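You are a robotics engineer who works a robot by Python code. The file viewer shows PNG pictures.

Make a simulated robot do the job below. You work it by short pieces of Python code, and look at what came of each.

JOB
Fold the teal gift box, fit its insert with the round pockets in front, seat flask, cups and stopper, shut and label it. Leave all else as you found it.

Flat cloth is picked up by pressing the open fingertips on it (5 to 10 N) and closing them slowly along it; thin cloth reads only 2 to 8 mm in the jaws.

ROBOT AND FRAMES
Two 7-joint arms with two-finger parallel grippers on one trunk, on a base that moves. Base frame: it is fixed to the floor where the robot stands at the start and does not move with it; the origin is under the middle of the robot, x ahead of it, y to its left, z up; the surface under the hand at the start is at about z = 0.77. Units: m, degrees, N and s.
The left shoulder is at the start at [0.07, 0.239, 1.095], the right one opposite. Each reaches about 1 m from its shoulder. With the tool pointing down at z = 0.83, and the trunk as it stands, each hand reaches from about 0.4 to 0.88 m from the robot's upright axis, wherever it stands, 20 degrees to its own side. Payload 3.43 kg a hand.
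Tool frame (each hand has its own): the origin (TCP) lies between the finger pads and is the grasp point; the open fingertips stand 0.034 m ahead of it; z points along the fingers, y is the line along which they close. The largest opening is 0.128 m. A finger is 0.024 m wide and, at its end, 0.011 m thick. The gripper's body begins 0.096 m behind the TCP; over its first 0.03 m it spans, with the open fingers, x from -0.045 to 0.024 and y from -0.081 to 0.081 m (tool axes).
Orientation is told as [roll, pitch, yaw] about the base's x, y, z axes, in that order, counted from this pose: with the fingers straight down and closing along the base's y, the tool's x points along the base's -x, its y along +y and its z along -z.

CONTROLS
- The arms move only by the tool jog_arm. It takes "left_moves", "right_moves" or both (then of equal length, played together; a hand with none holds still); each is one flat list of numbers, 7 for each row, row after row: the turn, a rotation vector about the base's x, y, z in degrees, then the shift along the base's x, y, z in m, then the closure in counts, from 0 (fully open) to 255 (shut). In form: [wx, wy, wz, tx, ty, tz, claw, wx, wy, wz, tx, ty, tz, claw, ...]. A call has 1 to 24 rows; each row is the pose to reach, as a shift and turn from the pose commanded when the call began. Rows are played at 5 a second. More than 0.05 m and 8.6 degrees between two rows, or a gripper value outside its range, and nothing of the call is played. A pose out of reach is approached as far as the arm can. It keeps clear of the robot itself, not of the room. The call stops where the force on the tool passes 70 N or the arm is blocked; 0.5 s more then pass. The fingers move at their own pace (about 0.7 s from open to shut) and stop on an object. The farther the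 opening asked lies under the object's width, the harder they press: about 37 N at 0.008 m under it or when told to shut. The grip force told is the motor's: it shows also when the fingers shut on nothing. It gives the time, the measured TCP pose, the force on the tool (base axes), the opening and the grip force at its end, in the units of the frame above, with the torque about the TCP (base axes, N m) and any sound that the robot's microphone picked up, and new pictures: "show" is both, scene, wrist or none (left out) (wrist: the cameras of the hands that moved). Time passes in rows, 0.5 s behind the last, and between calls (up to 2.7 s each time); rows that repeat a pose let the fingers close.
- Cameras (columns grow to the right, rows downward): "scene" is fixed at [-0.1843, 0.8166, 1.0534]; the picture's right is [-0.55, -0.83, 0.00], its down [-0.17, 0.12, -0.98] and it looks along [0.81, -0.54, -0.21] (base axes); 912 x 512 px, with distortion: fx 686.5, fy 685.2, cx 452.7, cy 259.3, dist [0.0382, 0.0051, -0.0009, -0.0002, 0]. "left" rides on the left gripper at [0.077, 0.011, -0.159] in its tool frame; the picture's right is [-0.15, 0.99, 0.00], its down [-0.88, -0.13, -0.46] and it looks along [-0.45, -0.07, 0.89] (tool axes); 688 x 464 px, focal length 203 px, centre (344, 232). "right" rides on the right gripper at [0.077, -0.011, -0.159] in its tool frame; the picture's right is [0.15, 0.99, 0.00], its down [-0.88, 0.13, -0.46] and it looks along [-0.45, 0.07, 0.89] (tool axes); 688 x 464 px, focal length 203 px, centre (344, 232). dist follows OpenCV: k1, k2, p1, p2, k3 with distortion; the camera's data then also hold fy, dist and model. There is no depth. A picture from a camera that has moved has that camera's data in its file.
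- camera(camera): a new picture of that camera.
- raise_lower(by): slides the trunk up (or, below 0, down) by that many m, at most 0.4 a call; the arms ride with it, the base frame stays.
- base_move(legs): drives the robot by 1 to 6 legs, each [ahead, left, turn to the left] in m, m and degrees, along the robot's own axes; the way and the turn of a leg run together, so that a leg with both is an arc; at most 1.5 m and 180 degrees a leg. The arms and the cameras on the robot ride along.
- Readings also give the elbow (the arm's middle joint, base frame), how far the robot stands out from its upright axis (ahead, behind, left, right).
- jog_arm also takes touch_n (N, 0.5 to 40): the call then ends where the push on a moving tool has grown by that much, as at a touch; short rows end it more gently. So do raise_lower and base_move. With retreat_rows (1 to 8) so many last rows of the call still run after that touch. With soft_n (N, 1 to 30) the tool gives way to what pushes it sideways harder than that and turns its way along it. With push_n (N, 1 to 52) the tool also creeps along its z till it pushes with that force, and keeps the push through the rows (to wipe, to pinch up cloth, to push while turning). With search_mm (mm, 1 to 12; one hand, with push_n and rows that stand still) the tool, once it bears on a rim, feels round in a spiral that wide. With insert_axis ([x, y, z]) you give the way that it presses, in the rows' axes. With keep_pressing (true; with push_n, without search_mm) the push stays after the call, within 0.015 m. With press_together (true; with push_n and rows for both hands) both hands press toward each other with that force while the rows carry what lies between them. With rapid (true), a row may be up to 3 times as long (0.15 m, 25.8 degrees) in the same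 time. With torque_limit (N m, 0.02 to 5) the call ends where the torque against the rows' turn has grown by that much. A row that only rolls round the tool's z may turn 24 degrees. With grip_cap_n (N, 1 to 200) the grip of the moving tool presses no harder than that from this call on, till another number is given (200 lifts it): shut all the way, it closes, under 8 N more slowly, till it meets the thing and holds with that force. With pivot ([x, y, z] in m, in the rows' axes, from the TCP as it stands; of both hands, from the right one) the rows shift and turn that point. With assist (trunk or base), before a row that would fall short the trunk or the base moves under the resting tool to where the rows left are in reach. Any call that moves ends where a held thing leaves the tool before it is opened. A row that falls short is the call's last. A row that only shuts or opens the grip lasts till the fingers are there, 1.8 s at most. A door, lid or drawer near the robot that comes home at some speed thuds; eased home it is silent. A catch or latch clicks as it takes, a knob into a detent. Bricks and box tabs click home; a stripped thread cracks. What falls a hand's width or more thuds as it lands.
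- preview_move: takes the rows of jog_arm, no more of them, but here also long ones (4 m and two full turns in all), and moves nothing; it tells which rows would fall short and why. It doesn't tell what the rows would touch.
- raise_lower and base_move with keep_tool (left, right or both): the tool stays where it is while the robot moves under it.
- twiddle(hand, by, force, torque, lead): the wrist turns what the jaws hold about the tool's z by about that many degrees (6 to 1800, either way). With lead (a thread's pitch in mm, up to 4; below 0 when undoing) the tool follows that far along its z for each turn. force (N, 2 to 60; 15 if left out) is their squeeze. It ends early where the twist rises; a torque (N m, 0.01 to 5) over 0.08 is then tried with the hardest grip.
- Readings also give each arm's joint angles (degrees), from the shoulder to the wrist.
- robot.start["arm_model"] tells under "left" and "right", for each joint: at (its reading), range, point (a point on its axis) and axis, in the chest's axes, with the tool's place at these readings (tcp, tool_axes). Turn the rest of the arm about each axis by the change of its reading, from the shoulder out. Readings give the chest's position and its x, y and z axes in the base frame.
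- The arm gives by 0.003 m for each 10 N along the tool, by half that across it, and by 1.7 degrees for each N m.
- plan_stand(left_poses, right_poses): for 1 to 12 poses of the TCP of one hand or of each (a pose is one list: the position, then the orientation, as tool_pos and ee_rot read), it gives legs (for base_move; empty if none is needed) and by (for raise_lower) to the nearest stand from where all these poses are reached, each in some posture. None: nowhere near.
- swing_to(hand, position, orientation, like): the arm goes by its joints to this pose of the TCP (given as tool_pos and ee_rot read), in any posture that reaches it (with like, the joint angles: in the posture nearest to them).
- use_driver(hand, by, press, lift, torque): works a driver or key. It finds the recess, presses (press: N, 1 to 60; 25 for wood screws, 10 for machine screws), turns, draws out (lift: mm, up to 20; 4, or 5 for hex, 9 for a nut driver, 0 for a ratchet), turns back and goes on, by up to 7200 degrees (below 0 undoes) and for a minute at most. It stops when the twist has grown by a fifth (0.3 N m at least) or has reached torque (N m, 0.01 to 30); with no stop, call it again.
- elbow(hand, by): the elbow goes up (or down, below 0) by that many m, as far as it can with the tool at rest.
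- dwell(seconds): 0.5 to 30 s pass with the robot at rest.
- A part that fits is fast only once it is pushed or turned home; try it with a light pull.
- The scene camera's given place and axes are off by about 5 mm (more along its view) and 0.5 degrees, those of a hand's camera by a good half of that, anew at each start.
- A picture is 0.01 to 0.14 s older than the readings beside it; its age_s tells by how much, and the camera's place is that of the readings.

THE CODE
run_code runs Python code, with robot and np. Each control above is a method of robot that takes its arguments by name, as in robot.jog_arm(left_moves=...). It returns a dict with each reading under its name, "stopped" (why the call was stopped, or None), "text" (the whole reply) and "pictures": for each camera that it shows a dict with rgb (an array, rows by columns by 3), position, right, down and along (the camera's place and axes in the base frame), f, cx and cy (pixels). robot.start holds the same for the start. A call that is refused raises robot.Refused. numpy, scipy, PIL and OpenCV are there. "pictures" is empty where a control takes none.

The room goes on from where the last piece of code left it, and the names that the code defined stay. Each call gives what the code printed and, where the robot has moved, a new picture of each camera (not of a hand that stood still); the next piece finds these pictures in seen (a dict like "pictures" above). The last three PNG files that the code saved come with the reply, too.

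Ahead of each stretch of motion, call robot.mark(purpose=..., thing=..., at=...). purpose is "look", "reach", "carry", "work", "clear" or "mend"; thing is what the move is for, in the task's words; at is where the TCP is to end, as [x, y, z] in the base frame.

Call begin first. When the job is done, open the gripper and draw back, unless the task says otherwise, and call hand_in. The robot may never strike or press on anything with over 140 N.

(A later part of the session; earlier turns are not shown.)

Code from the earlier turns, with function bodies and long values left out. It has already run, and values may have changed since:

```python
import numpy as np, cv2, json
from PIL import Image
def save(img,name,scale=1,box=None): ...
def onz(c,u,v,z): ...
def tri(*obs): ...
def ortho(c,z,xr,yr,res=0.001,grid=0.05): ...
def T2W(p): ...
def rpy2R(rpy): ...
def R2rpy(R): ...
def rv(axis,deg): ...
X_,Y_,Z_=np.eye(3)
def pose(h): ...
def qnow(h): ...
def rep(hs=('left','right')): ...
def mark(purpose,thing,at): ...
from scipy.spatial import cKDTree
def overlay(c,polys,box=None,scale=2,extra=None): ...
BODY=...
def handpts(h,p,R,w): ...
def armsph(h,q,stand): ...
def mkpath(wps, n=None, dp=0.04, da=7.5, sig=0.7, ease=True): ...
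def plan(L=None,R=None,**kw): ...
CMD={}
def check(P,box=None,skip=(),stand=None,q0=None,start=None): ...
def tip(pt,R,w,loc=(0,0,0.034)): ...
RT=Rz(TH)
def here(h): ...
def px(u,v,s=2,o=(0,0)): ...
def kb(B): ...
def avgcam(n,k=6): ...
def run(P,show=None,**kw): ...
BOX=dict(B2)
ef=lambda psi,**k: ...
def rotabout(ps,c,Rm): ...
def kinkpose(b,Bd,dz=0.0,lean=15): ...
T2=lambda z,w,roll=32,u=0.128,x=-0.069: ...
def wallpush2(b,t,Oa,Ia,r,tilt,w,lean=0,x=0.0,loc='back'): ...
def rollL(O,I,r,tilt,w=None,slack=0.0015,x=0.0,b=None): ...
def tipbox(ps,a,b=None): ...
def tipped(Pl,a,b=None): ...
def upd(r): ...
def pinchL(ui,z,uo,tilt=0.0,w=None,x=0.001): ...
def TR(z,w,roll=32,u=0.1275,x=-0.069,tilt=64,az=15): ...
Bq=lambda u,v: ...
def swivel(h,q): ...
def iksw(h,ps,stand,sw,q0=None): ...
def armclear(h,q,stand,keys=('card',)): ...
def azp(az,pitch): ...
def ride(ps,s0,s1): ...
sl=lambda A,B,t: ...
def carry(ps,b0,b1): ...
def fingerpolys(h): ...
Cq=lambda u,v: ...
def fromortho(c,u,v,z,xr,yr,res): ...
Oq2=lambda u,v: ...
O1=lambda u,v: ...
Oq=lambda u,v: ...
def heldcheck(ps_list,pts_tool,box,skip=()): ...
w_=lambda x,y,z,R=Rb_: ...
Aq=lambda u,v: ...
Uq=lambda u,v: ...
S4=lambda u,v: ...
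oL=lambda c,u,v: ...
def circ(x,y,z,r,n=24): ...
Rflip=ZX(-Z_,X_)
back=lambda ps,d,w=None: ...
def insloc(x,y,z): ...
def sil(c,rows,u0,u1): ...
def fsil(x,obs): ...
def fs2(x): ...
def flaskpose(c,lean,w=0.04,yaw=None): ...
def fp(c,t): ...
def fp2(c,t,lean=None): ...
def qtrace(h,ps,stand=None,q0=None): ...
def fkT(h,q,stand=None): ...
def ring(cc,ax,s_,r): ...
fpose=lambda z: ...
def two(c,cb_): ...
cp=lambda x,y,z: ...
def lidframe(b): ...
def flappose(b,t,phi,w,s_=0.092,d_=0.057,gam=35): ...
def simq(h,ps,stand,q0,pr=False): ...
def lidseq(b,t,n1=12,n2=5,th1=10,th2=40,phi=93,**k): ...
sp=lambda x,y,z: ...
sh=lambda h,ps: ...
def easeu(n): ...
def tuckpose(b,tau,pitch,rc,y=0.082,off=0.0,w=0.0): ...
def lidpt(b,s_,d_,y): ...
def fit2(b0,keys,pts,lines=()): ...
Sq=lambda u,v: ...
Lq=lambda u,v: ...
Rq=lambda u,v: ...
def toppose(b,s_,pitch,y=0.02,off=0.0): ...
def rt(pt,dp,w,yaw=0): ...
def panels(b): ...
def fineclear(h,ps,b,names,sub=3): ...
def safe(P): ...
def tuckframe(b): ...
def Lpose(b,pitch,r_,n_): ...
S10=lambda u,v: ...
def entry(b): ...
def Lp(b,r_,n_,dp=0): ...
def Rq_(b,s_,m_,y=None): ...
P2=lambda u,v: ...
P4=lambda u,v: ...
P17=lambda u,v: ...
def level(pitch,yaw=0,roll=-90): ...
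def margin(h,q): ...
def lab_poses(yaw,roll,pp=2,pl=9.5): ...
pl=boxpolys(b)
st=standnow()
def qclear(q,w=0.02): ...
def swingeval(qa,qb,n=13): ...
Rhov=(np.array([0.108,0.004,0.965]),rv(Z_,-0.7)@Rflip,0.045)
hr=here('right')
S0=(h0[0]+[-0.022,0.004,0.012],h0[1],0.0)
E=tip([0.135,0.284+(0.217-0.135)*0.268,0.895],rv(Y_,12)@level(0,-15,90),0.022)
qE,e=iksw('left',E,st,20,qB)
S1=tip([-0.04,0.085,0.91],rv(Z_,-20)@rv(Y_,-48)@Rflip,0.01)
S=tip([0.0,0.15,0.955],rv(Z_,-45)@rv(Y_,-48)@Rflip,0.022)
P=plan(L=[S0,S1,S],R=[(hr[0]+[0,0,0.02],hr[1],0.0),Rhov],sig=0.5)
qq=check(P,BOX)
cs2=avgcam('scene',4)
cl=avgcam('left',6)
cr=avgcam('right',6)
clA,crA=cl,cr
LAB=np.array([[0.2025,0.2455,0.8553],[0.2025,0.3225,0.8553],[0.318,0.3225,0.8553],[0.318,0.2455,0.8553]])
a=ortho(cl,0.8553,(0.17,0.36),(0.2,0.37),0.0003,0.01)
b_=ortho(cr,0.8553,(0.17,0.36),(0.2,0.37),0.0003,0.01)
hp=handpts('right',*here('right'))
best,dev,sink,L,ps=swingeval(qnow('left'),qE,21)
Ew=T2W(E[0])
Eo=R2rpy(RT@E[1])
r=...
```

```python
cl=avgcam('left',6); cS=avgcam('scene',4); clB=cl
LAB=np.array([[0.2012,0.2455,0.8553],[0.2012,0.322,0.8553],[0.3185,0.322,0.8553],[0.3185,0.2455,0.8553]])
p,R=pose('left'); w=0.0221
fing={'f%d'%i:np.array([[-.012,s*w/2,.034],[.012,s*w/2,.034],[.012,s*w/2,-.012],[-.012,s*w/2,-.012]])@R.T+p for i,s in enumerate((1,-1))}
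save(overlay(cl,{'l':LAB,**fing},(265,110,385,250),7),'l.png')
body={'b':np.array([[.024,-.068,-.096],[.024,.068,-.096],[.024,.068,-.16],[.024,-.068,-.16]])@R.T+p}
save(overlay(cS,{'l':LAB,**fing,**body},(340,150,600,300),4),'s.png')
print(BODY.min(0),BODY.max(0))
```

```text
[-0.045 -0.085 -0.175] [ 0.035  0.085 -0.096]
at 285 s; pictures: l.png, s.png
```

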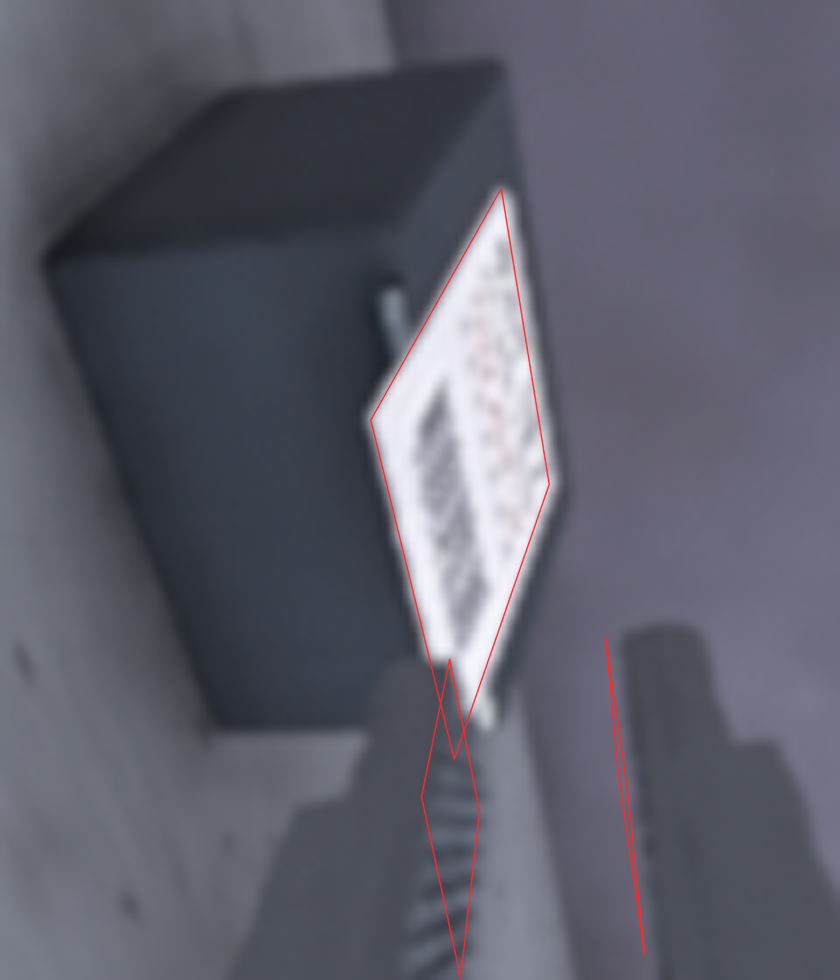

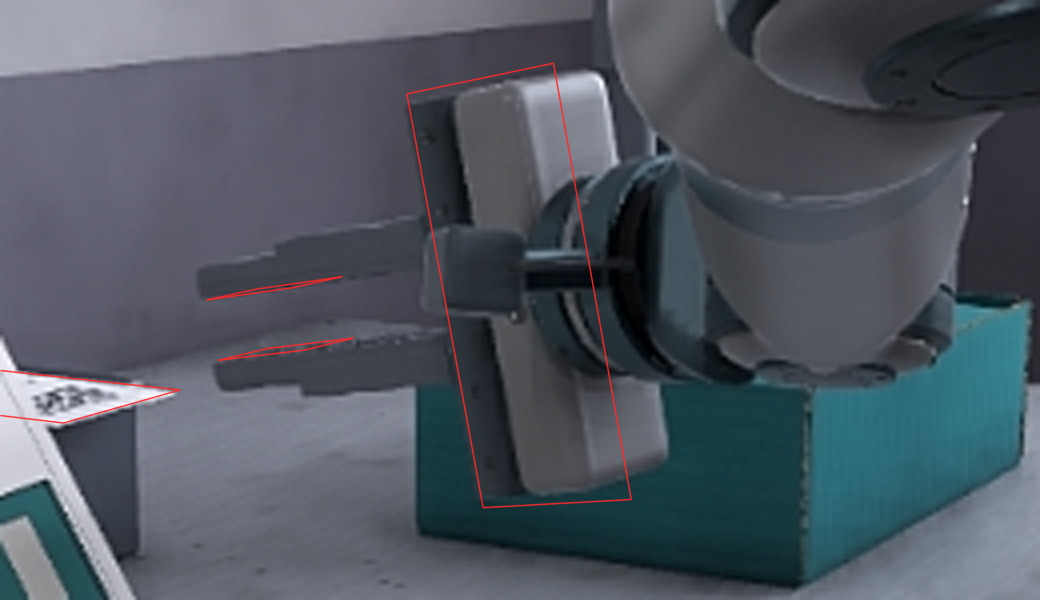

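```python
Rk=rv(Y_,2.5)@level(0,-15,90)
G=tip([0.2165,0.2838,0.8553],Rk,0.022)
G0=back(G,0.045); G0=(G0[0]+[0,0,0.002],G0[1],G0[2])
P=plan(L=[G0,G],dp=0.018,sig=0.8)
qq=check(P,BOX); qtrace('left',P['left'])
for p,R,w in P['left']: print((p+R@[0,0,0.034]).round(4), 'body low %.4f'%min((p+R@np.array([x,y,z]))[2] for x in(-.045,.024) for y in(-.068,.068) for z in(-.096,-.16)))
assert safe(P)
mark('reach','label',G[0])
r=run(P); rep(('left',))
cl=avgcam('left',6); cS=avgcam('scene',4); cr=avgcam('right',4)
p,R=pose('left'); print('tip',(p+R@[0,0,0.034]).round(4))
save(overlay(cl,{'l':LAB},(270,110,400,260),6),'l.png'); save(cS['rgb'],'s.png',5,(320,180,540,320)); save(cr['rgb'],'r.png',4,(0,0,220,200))
```

```text
rows 7 ik {'left': array([0., 0.])} q {'left': array([  85.,   46., -114.,  106.,  -30.,  -52.,   31.])}
  near: l-body-table -0.002@6, l-fing-disp 0.007@6, l-arm-table 0.033@6
0 [  94   54 -117  123  -15  -54   22] e0.000 sw18 d0.43
1 [  90   53 -117  120  -21  -54   25] e0.000 sw18 d0.45
2 [  87   51 -116  117  -26  -55   27] e0.000 sw18 d0.46
3 [  85   50 -115  113  -30  -55   29] e0.000 sw18 d0.48
4 [  85   48 -115  110  -30  -54   30] e0.000 sw18 d0.50
5 [  85   46 -114  107  -30  -52   31] e0.000 sw18 d0.51
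6 [  85   46 -114  106  -30  -52   31] e0.000 sw18 d0.52
[0.1423 0.3034 0.8883] body low 0.8422
[0.1538 0.3004 0.8776] body low 0.8252
[0.1657 0.2974 0.8676] body low 0.8097
[0.1791 0.2938 0.8607] body low 0.7992
[0.1945 0.2897 0.8575] body low 0.7949
[0.2108 0.2853 0.8558] body low 0.7931
[0.2165 0.2838 0.8553] body low 0.7926
every row is in reach
t 286.8 stopped: None []
  l p [0.1846 0.2917 0.8578] z [ 0.965 -0.258 -0.042] x [ 0.258  0.966 -0.014] F [0.7 0.1 0.2] M [-0.04  0.    0.04] w 0.0221 g 0.1 q [  84.   47. -112.  107.  -30.  -52.   29.]
tip [0.2174 0.2829 0.8564]
at 287 s; pictures: scene, left, l.png, s.png, r.png
```

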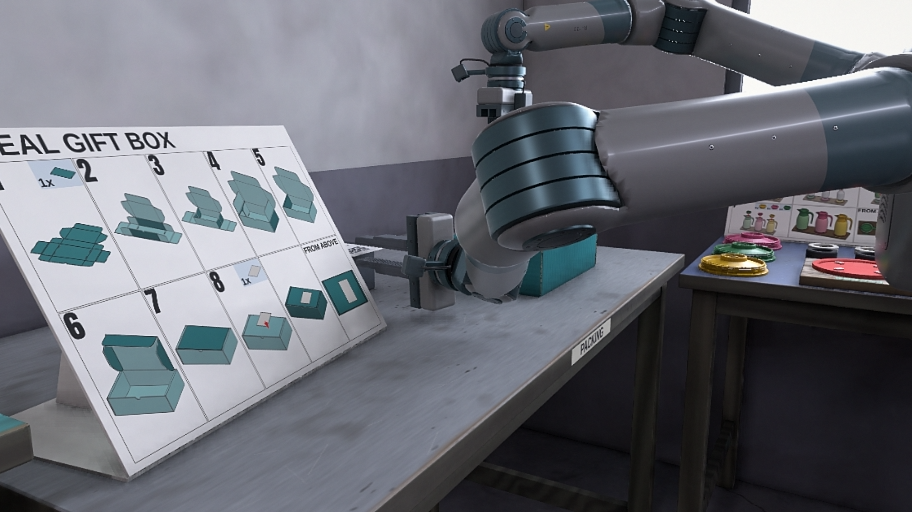

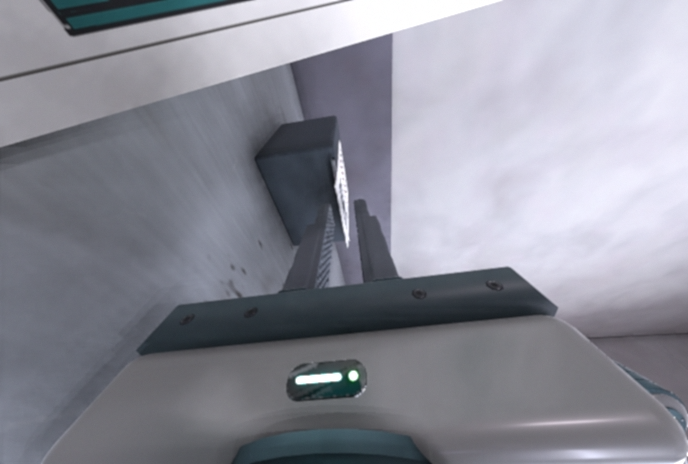

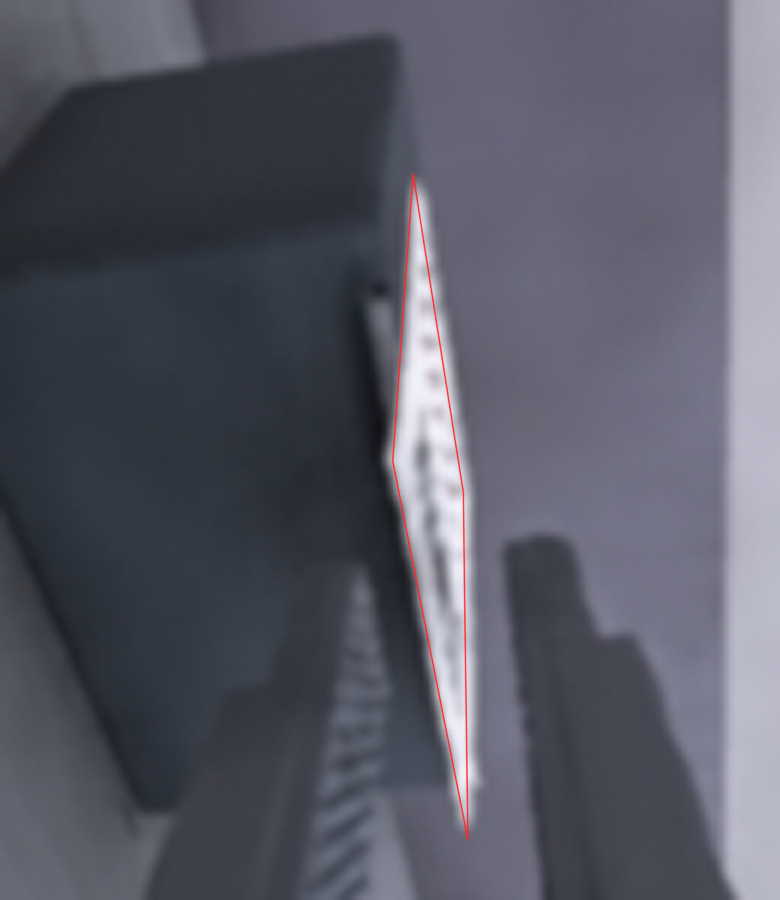

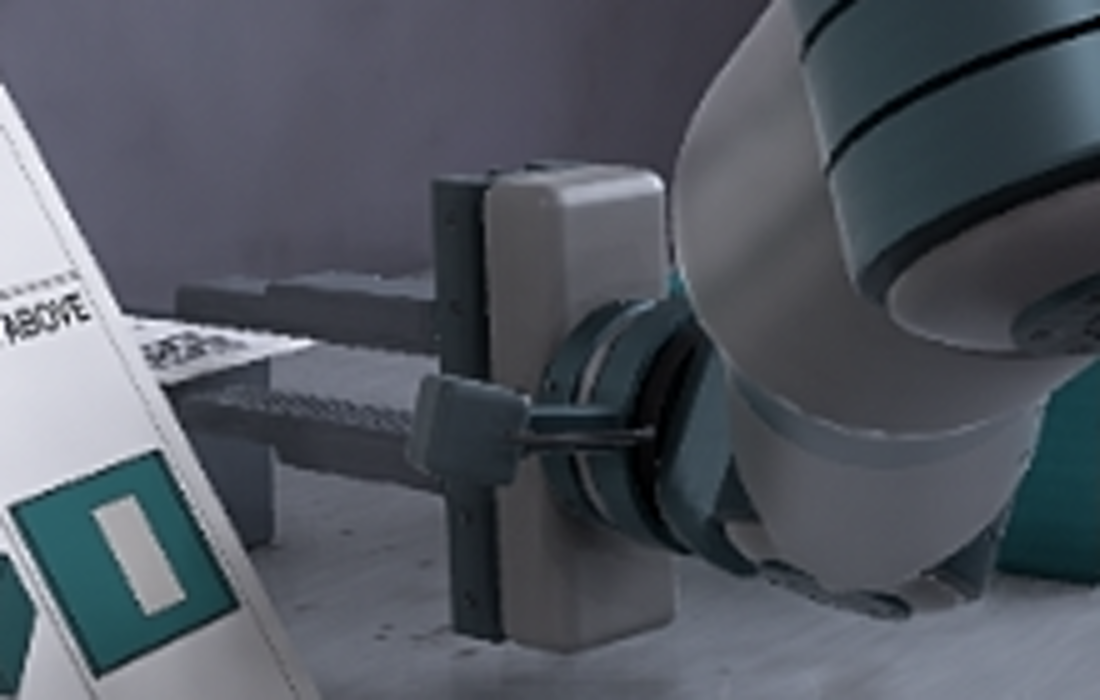

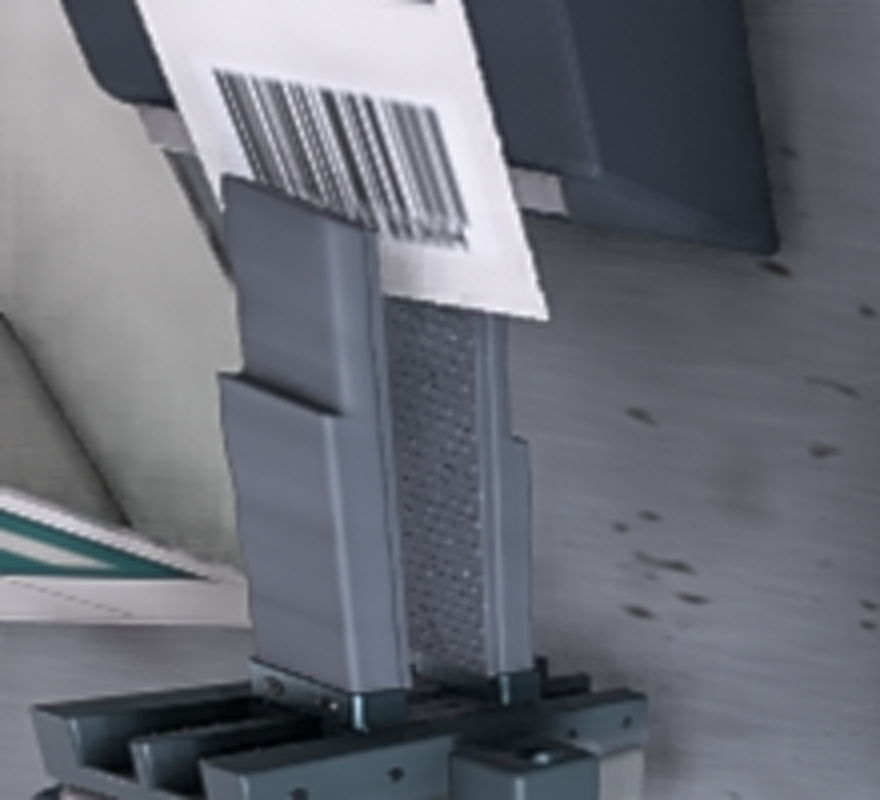

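```python
h=here('left')
P={'left':[(h[0],h[1],w) for w in (0.012,0.0,0.0)]}
mark('reach','label',h[0])
r=run(P,grip_cap_n=25); rep(('left',))
cl=avgcam('left',6); cS=avgcam('scene',4); cr=avgcam('right',4)
p,R=pose('left'); print('tip',(p+R@[0,0,0.034]).round(4)); GP=(p,R)
save(overlay(cl,{'l':LAB},(270,110,400,260),6),'l.png'); save(cS['rgb'],'s.png',5,(320,180,540,320)); save(overlay(cr,{'l':LAB},(0,0,220,200),4),'r.png')
```

```text
> left_mean force: [0.54, -0.2, 0.58]
  > right_mean force: [-0.2, -0.22, 0.21]
t 288.0 stopped: None []
  l p [0.1843 0.2921 0.8566] z [ 0.966 -0.255 -0.04 ] x [ 0.254  0.967 -0.012] F [-0.2 -0.2  1.8] M [ 0.03 -0.07 -0.29] w 0.0004 g 19.8 q [  84.   47. -112.  107.  -30.  -52.   29.]
tip [0.2171 0.2834 0.8552]
at 288 s; pictures: scene, left, l.png, s.png, r.png
```

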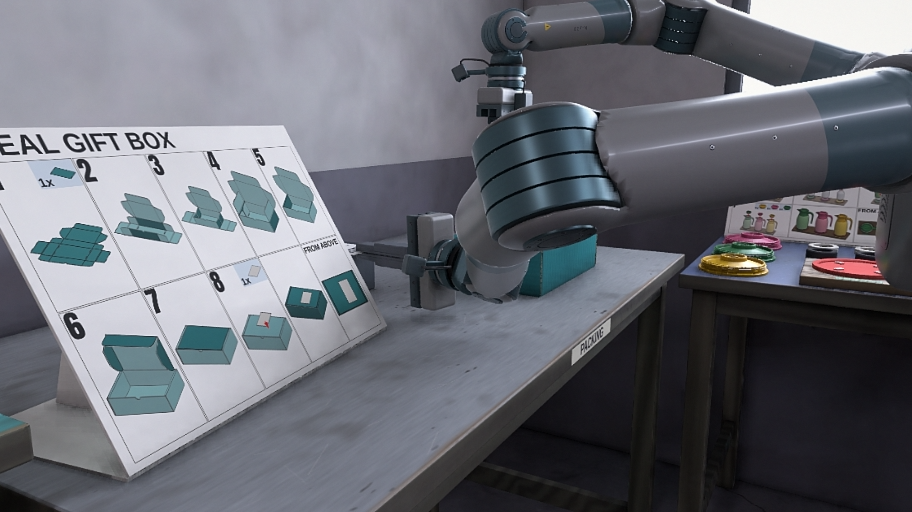

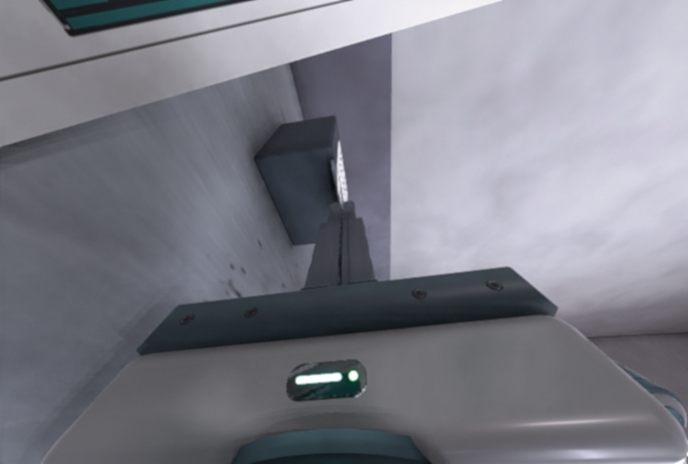

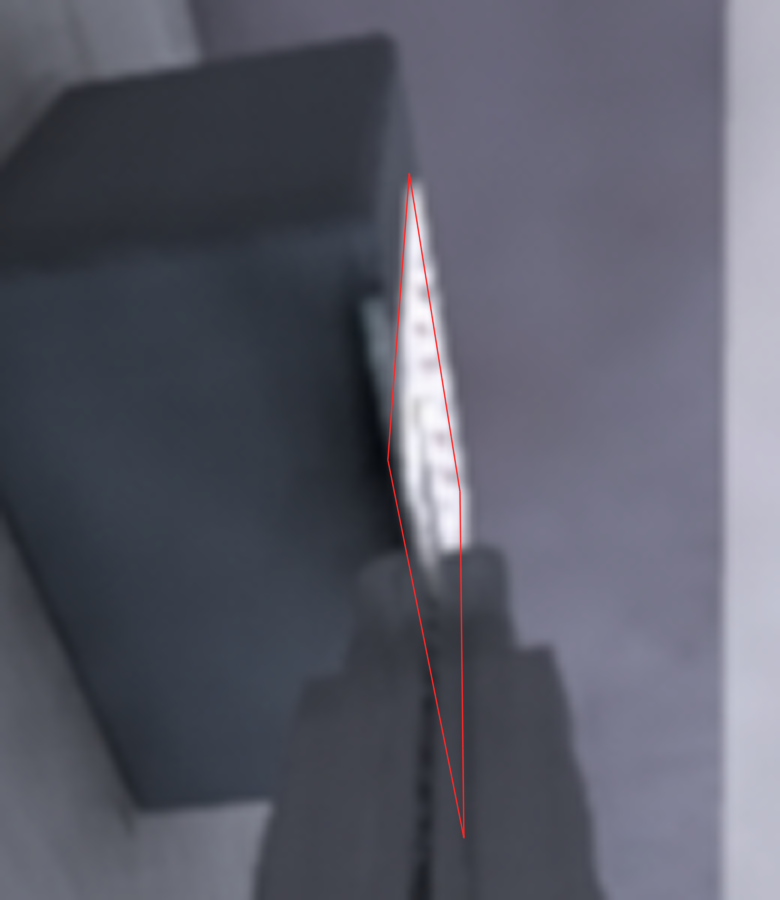

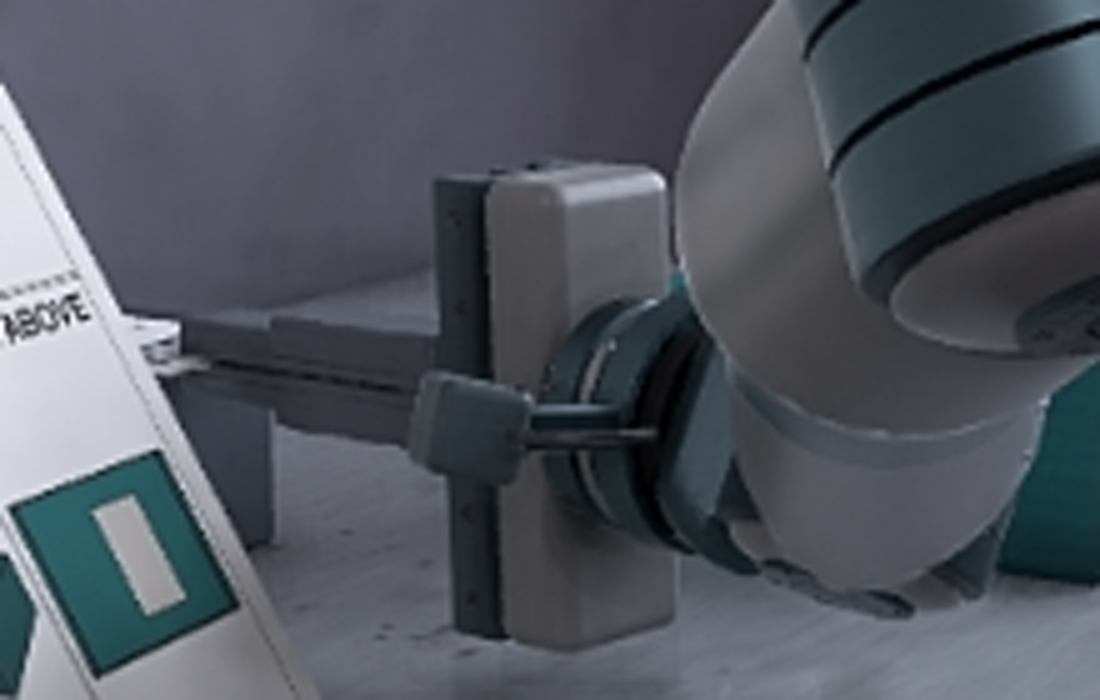

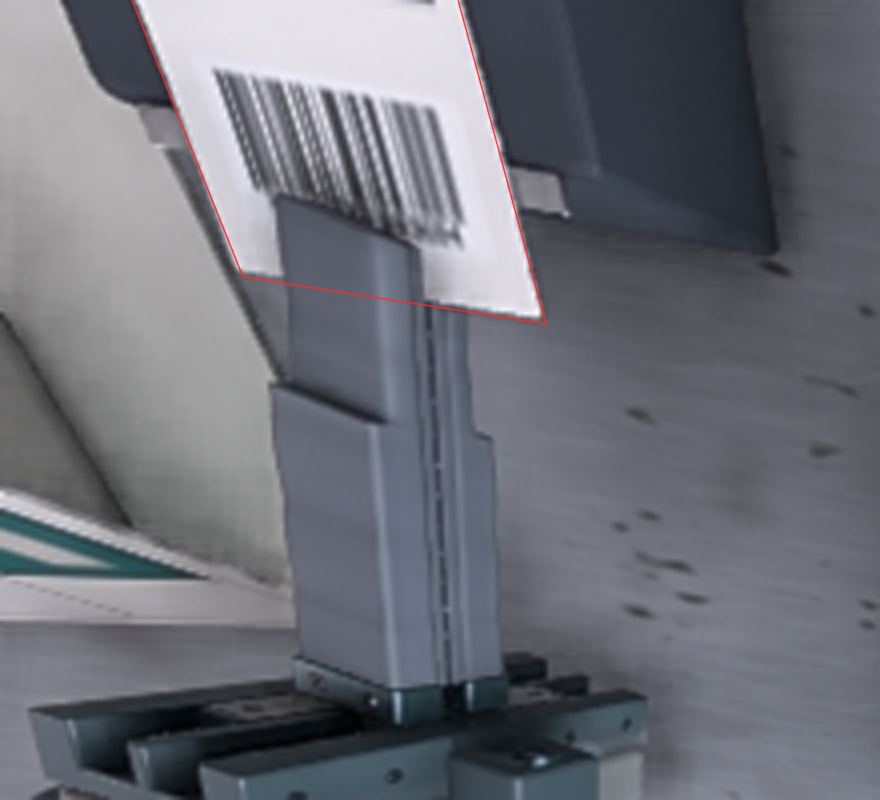

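```python
h=here('left')
U1=(h[0]+[-0.003,0,0.010],h[1],0.0); U2=(h[0]+[-0.022,0,0.034],h[1],0.0)
P=plan(L=[U1,U2],dp=0.0045,sig=1.0)
assert safe(P)
mark('work','label',U2[0])
r=run(P,touch_n=9); rep(('left',)); print(r['text'][-400:])
cl=avgcam('left',6); cS=avgcam('scene',4); cr=avgcam('right',4)
p,R=pose('left'); print('tip',(p+R@[0,0,0.034]).round(4))
LT=(LAB-GP[0])@GP[1]; Ln=LT@R.T+p
save(overlay(cl,{'l':Ln},(270,110,400,260),6),'l.png'); save(overlay(cS,{'l':Ln},(320,180,540,320),5),'s.png'); save(overlay(cr,{'l':Ln},(0,0,220,200),4),'r.png')
```

```text
every row is in reach
t 290.6 stopped: None []
  l p [0.1618 0.2934 0.8899] z [ 0.966 -0.256 -0.044] x [ 0.256  0.967 -0.014] F [ 0.2 -0.5  0. ] M [-0.   -0.01 -0.01] w 0.0004 g 19.8 q [  88.   49. -113.  114.  -25.  -54.   26.]
.4, -114.7, 71.8, -60.6, 82.2, 50.3]
right_elbow: [0.6892, -0.2718, 1.2295]
left joints allow a turn about the tool's z of: [220.0, -290.0]
trunk travel left (down, up): [-0.541, 0.399]
robot x, y, heading: [0.1369, -0.2028, 27.9]
stands out: [0.8, 0.299, 0.627, 0.402]
chest position: [0.1418, -0.2005, 1.0554]
chest axes: [[0.8843, 0.4668, -0.0046], [-0.4668, 0.8844, -0.001], [0.0036, 0.003, 1.0]]
tip [0.1946 0.2847 0.8884]
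at 291 s; pictures: scene, left, l.png, s.png, r.png
```

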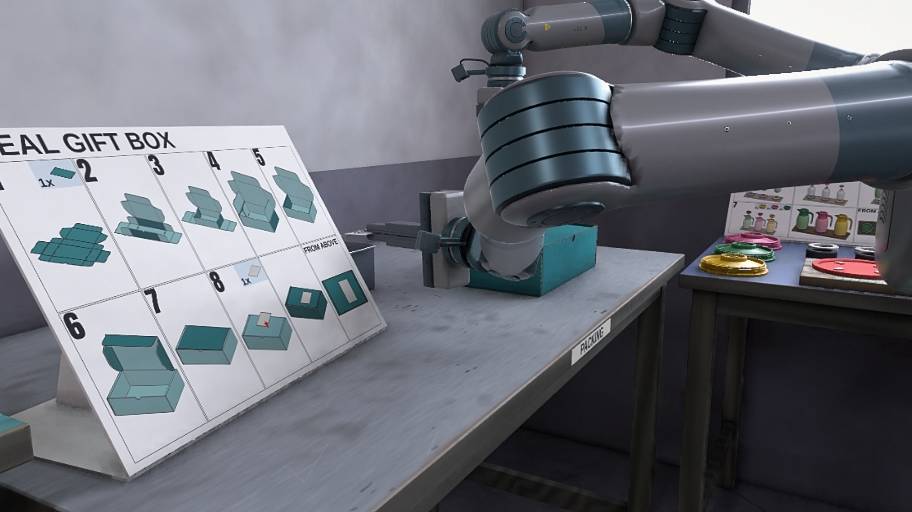

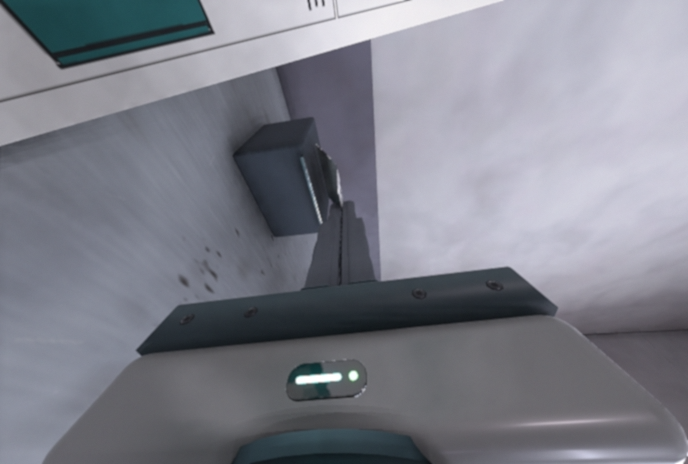

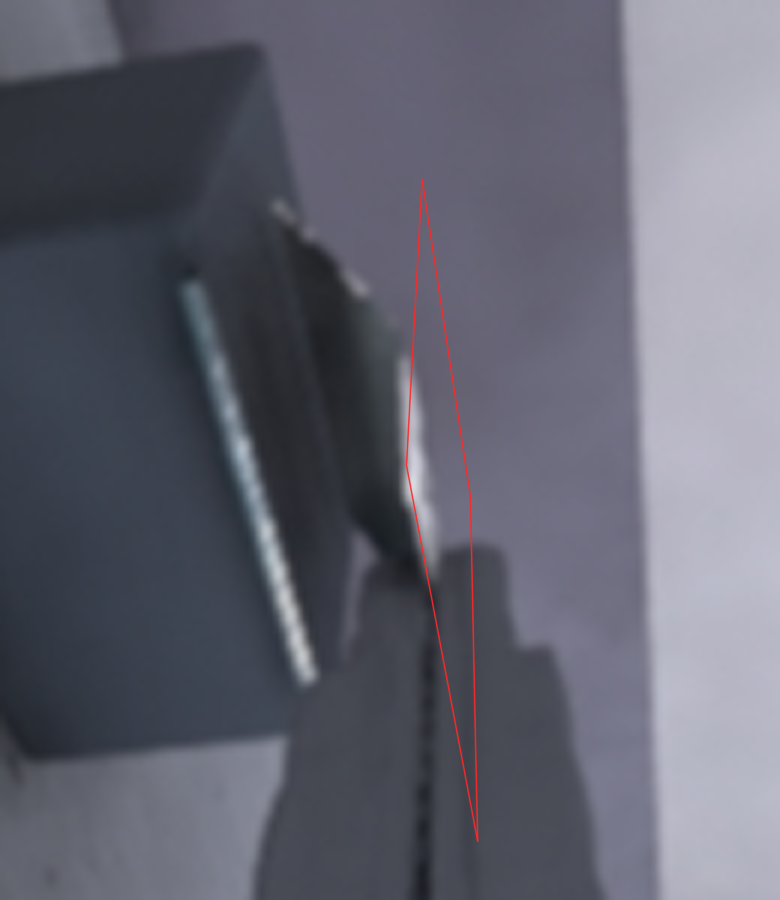

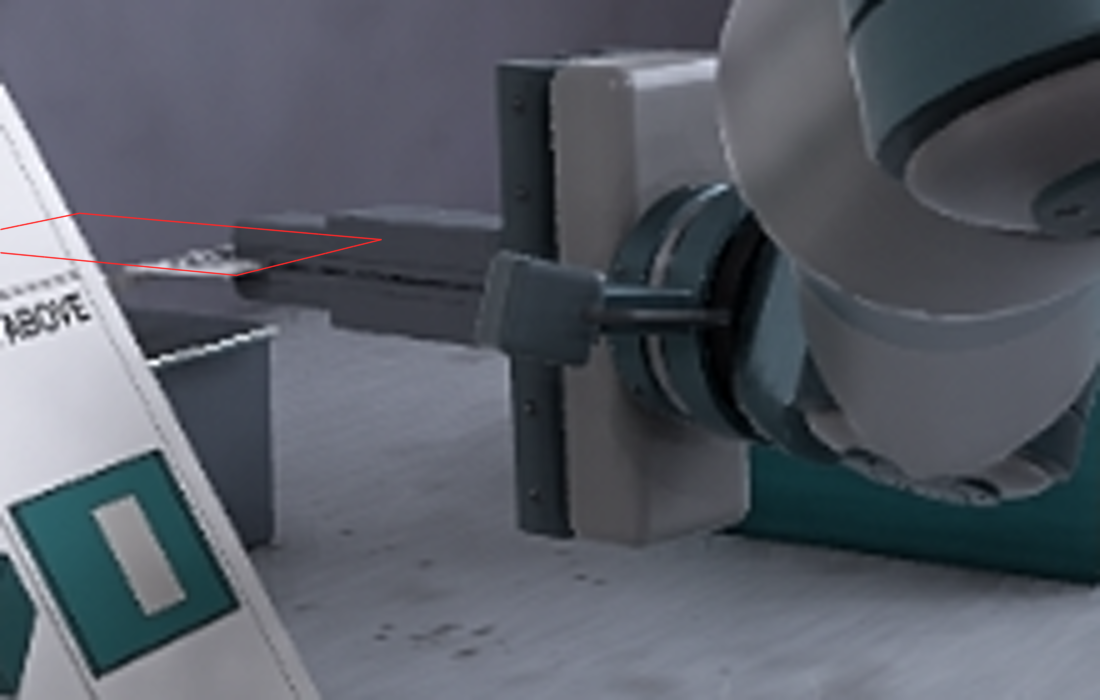

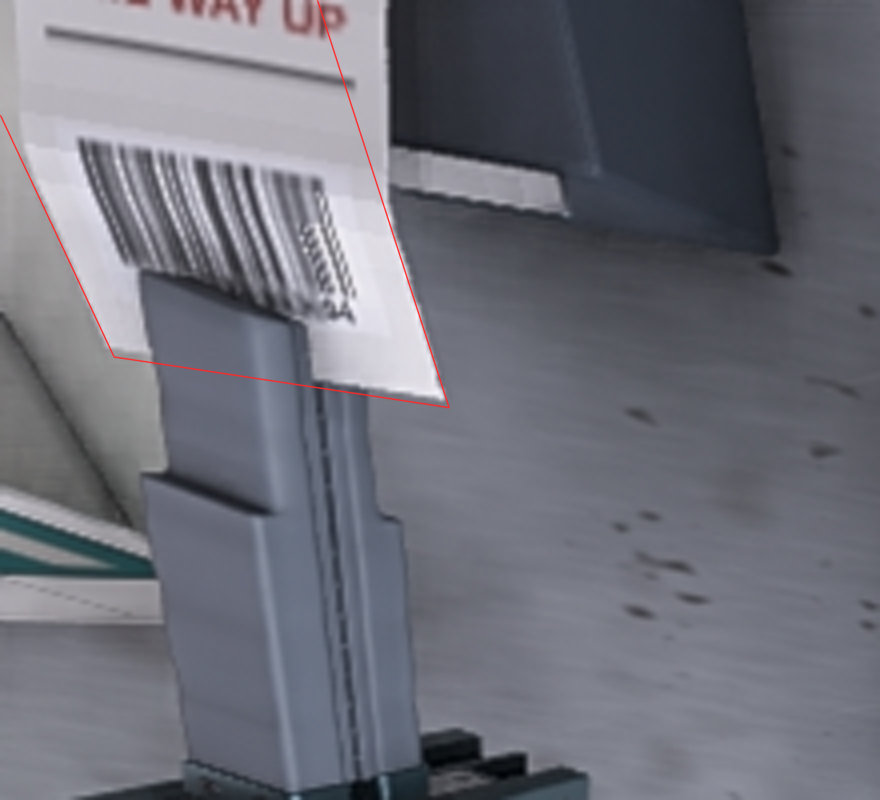

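```python
h=here('left'); Rk=h[1]
C1=tip([0.182,0.280,0.940],Rk,0.0); C2=tip([0.13,0.235,0.965],Rk,0.0); C3=tip([0.06,0.13,0.965],Rk,0.0)
P=plan(L=[C1,C2,C3],dp=0.02,sig=1.0)
print(safe(P)); qq=check(P,BOX); qtrace('left',P['left'])
for z in (0.93,0.90,0.877):
  for pit in (2.5,10,15):
    ps=tip([0.02,0.005,z],rv(Y_,pit)@level(0,-15,90),0.0); Q,e=simq('left',mkpath([C3,ps]),st,qq['left']); print(z,pit,Q[-1].round(0),round(e,4))
```

```text
every row is in reach
True
rows 14 ik {'left': array([0., 0.])} q {'left': array([  93.,   32., -110.,  137.,   -9.,  -90.,   15.])}
  near: 
0 [  89   49 -113  114  -24  -54   25] e0.000 sw16 d0.48
1 [  91   50 -113  116  -21  -54   24] e0.000 sw16 d0.47
2 [  93   50 -113  118  -19  -55   22] e0.000 sw15 d0.46
3 [  94   50 -113  121  -17  -58   21] e0.000 sw15 d0.44
4 [  95   49 -113  123  -15  -60   20] e0.000 sw15 d0.43
5 [  95   48 -113  126  -14  -64   19] e0.000 sw15 d0.41
6 [  96   47 -112  128  -13  -67   18] e0.000 sw15 d0.40
7 [  95   45 -112  130  -12  -71   17] e0.000 sw14 d0.39
8 [  95   43 -112  132  -12  -74   17] e0.000 sw14 d0.38
9 [  95   41 -111  133  -11  -78   16] e0.000 sw14 d0.37
10 [  94   38 -111  134  -10  -82   16] e0.000 sw14 d0.37
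11 [  94   35 -110  136  -10  -85   15] e0.000 sw13 d0.36
12 [  93   33 -110  136   -9  -89   15] e0.000 sw13 d0.35
13 [  93   32 -110  137   -9  -90   15] e0.000 sw13 d0.35
0.93 2.5 [  85.   11. -108.  129.  -10. -105.   13.] 0.0
0.93 10 [  88.   12. -104.  131.    1. -103.   15.] 0.0
0.93 15 [  90.   12. -102.  131.    9. -101.   16.] 0.0
0.9 2.5 [  82.   11. -110.  128.  -14. -104.   14.] 0.0
0.9 10 [  85.   11. -107.  129.   -3. -102.   16.] 0.0
0.9 15 [  86.   12. -104.  130.    4. -100.   17.] 0.0
0.877 2.5 [  80.   11. -112.  126.  -17. -103.   14.] 0.0
0.877 10 [  82.   11. -108.  128.   -6. -102.   16.] 0.0
0.877 15 [  84.   12. -106.  128.    1. -100.   17.] 0.0
at 291 s; pictures: scene
```

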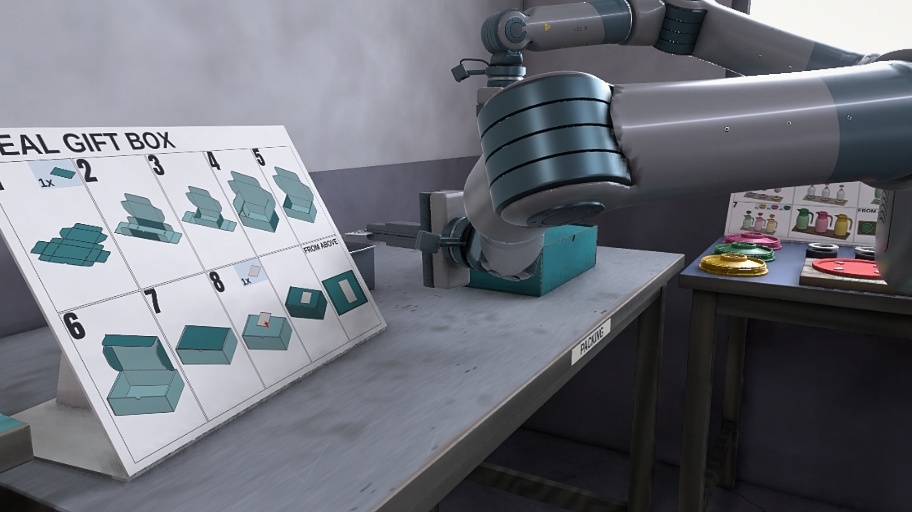

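```python
assert safe(P)
mark('carry','label',C3[0])
r=run(P); rep(('left',))
cl=avgcam('left',6); cS=avgcam('scene',4); cr=avgcam('right',4)
p,R=pose('left'); print('tip',(p+R@[0,0,0.034]).round(4)); Ln=LT@R.T+p
save(overlay(cl,{'l':Ln},(220,100,420,280),5),'l.png'); save(overlay(cS,{'l':Ln},(400,120,620,300),5),'s.png'); save(overlay(cr,{'l':Ln},(40,100,300,320),4),'r.png')
```

```text
every row is in reach
t 293.9 stopped: None []
  l p [0.026  0.1406 0.9663] z [ 0.965 -0.258 -0.044] x [ 0.258  0.966 -0.012] F [-0.5 -0.4 -0.1] M [0.01 0.04 0.02] w 0.0004 g 20.5 q [  92.   32. -109.  137.  -10.  -91.   14.]
tip [0.0588 0.1319 0.9648]
at 294 s; pictures: scene, left, l.png, s.png, r.png
```

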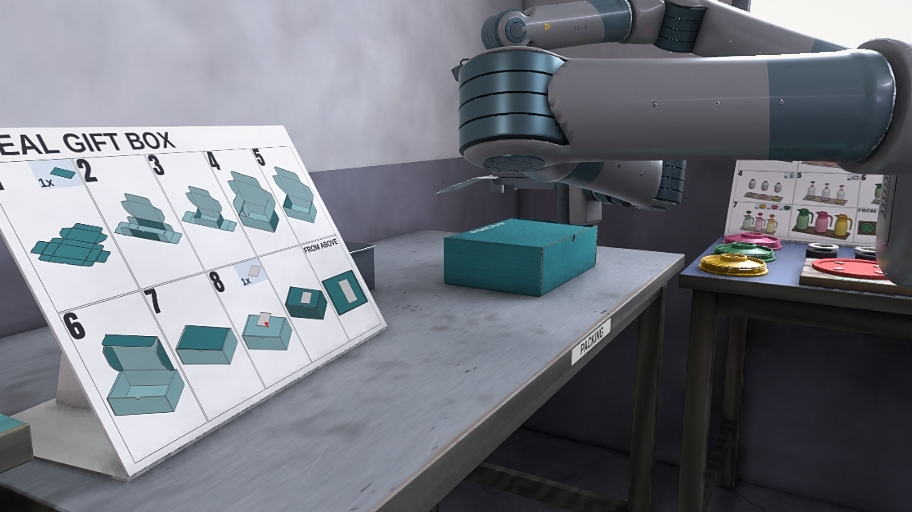

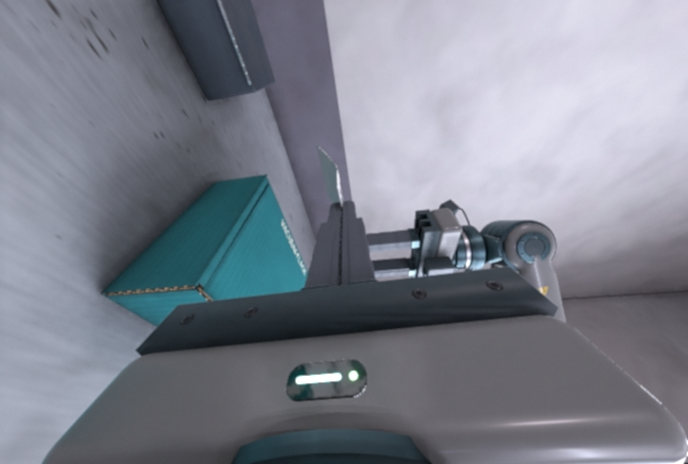

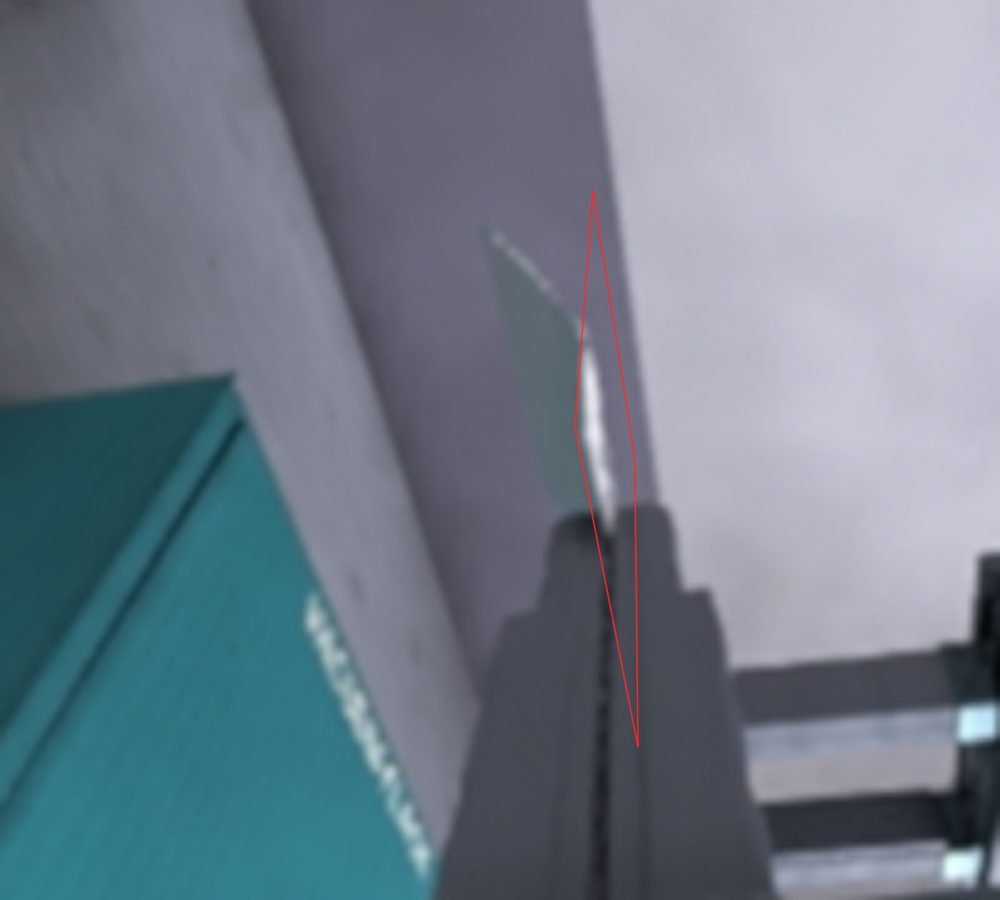

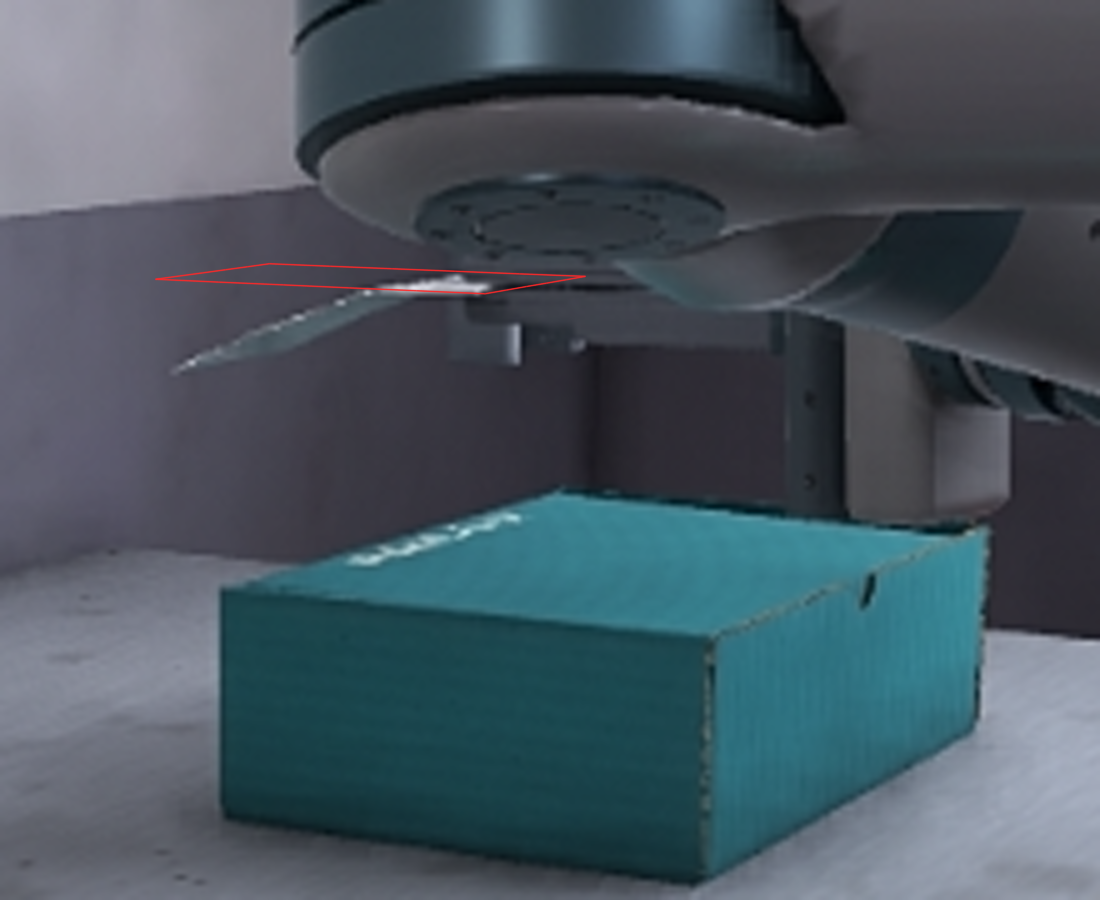

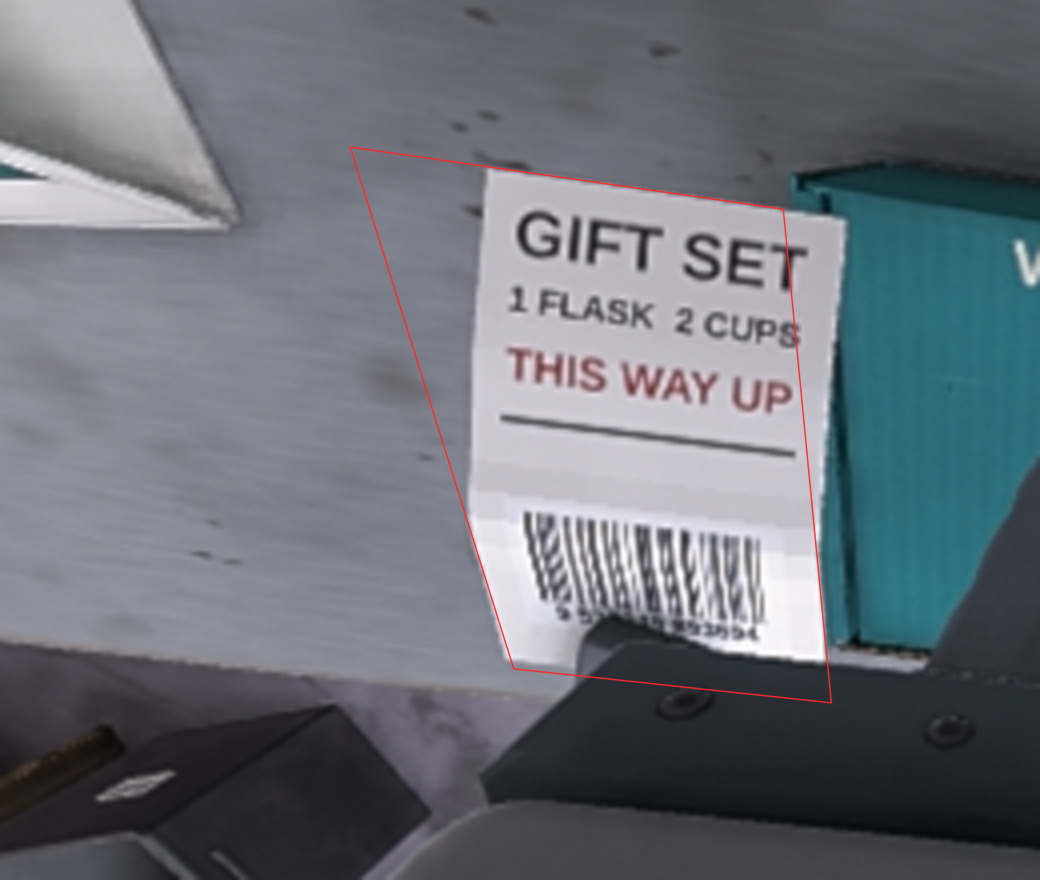

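```python
oL,oS,oR=(220,100),(400,120),(40,100)
FLc=tri((cl,*px(489,229,5,oL)),(cS,*px(171,376,5,oS)),(cr,*px(487,168,4,oR))); print(FLc)
FRc=tri((cS,*px(277,355,5,oS)),(cr,*px(847,218,4,oR))); print(FRc)
print('FR on z',onz(cr,*px(847,218,4,oR),FLc[0][2]),'FL on z',onz(cr,*px(487,168,4,oR),FLc[0][2]))
print('near-left',tri((cS,*px(489,293,5,oS)),(cr,*px(507,660,4,oR))),Ln.round(4))
print('kink-left',tri((cS,*px(380,292,5,oS)),(cr,*px(469,505,4,oR))))
a=ortho(crA,0.8595,(-0.05,0.17),(-0.15,0.16),0.0003,0.01); Image.fromarray(a).save('o.png')
a=ortho(clA,0.8595,(-0.05,0.17),(-0.15,0.16),0.0003,0.01); Image.fromarray(a).save('o2.png')
```

```text
(array([0.1553, 0.1678, 0.936 ]), [array([-1.8, -1.1]), array([ 0.3, -1.7]), array([2., 0.])])
(array([0.1553, 0.0949, 0.9334]), [array([0.4, 0. ]), array([-0.4, -0.7])])
FR on z [0.1552 0.0935 0.936 ] FL on z [0.1551 0.1695 0.936 ]
near-left (array([0.0429, 0.1717, 0.9645]), [array([-1.1,  0.4]), array([0.7, 1.8])]) [[0.0428 0.094  0.9649]
 [0.043  0.1705 0.965 ]
 [0.1603 0.1701 0.9646]
 [0.1601 0.0936 0.9645]]
kink-left (array([0.0836, 0.1692, 0.9631]), [array([-2.3,  0.3]), array([2.5, 3.6])])
at 294 s; pictures: o.png, o2.png
```

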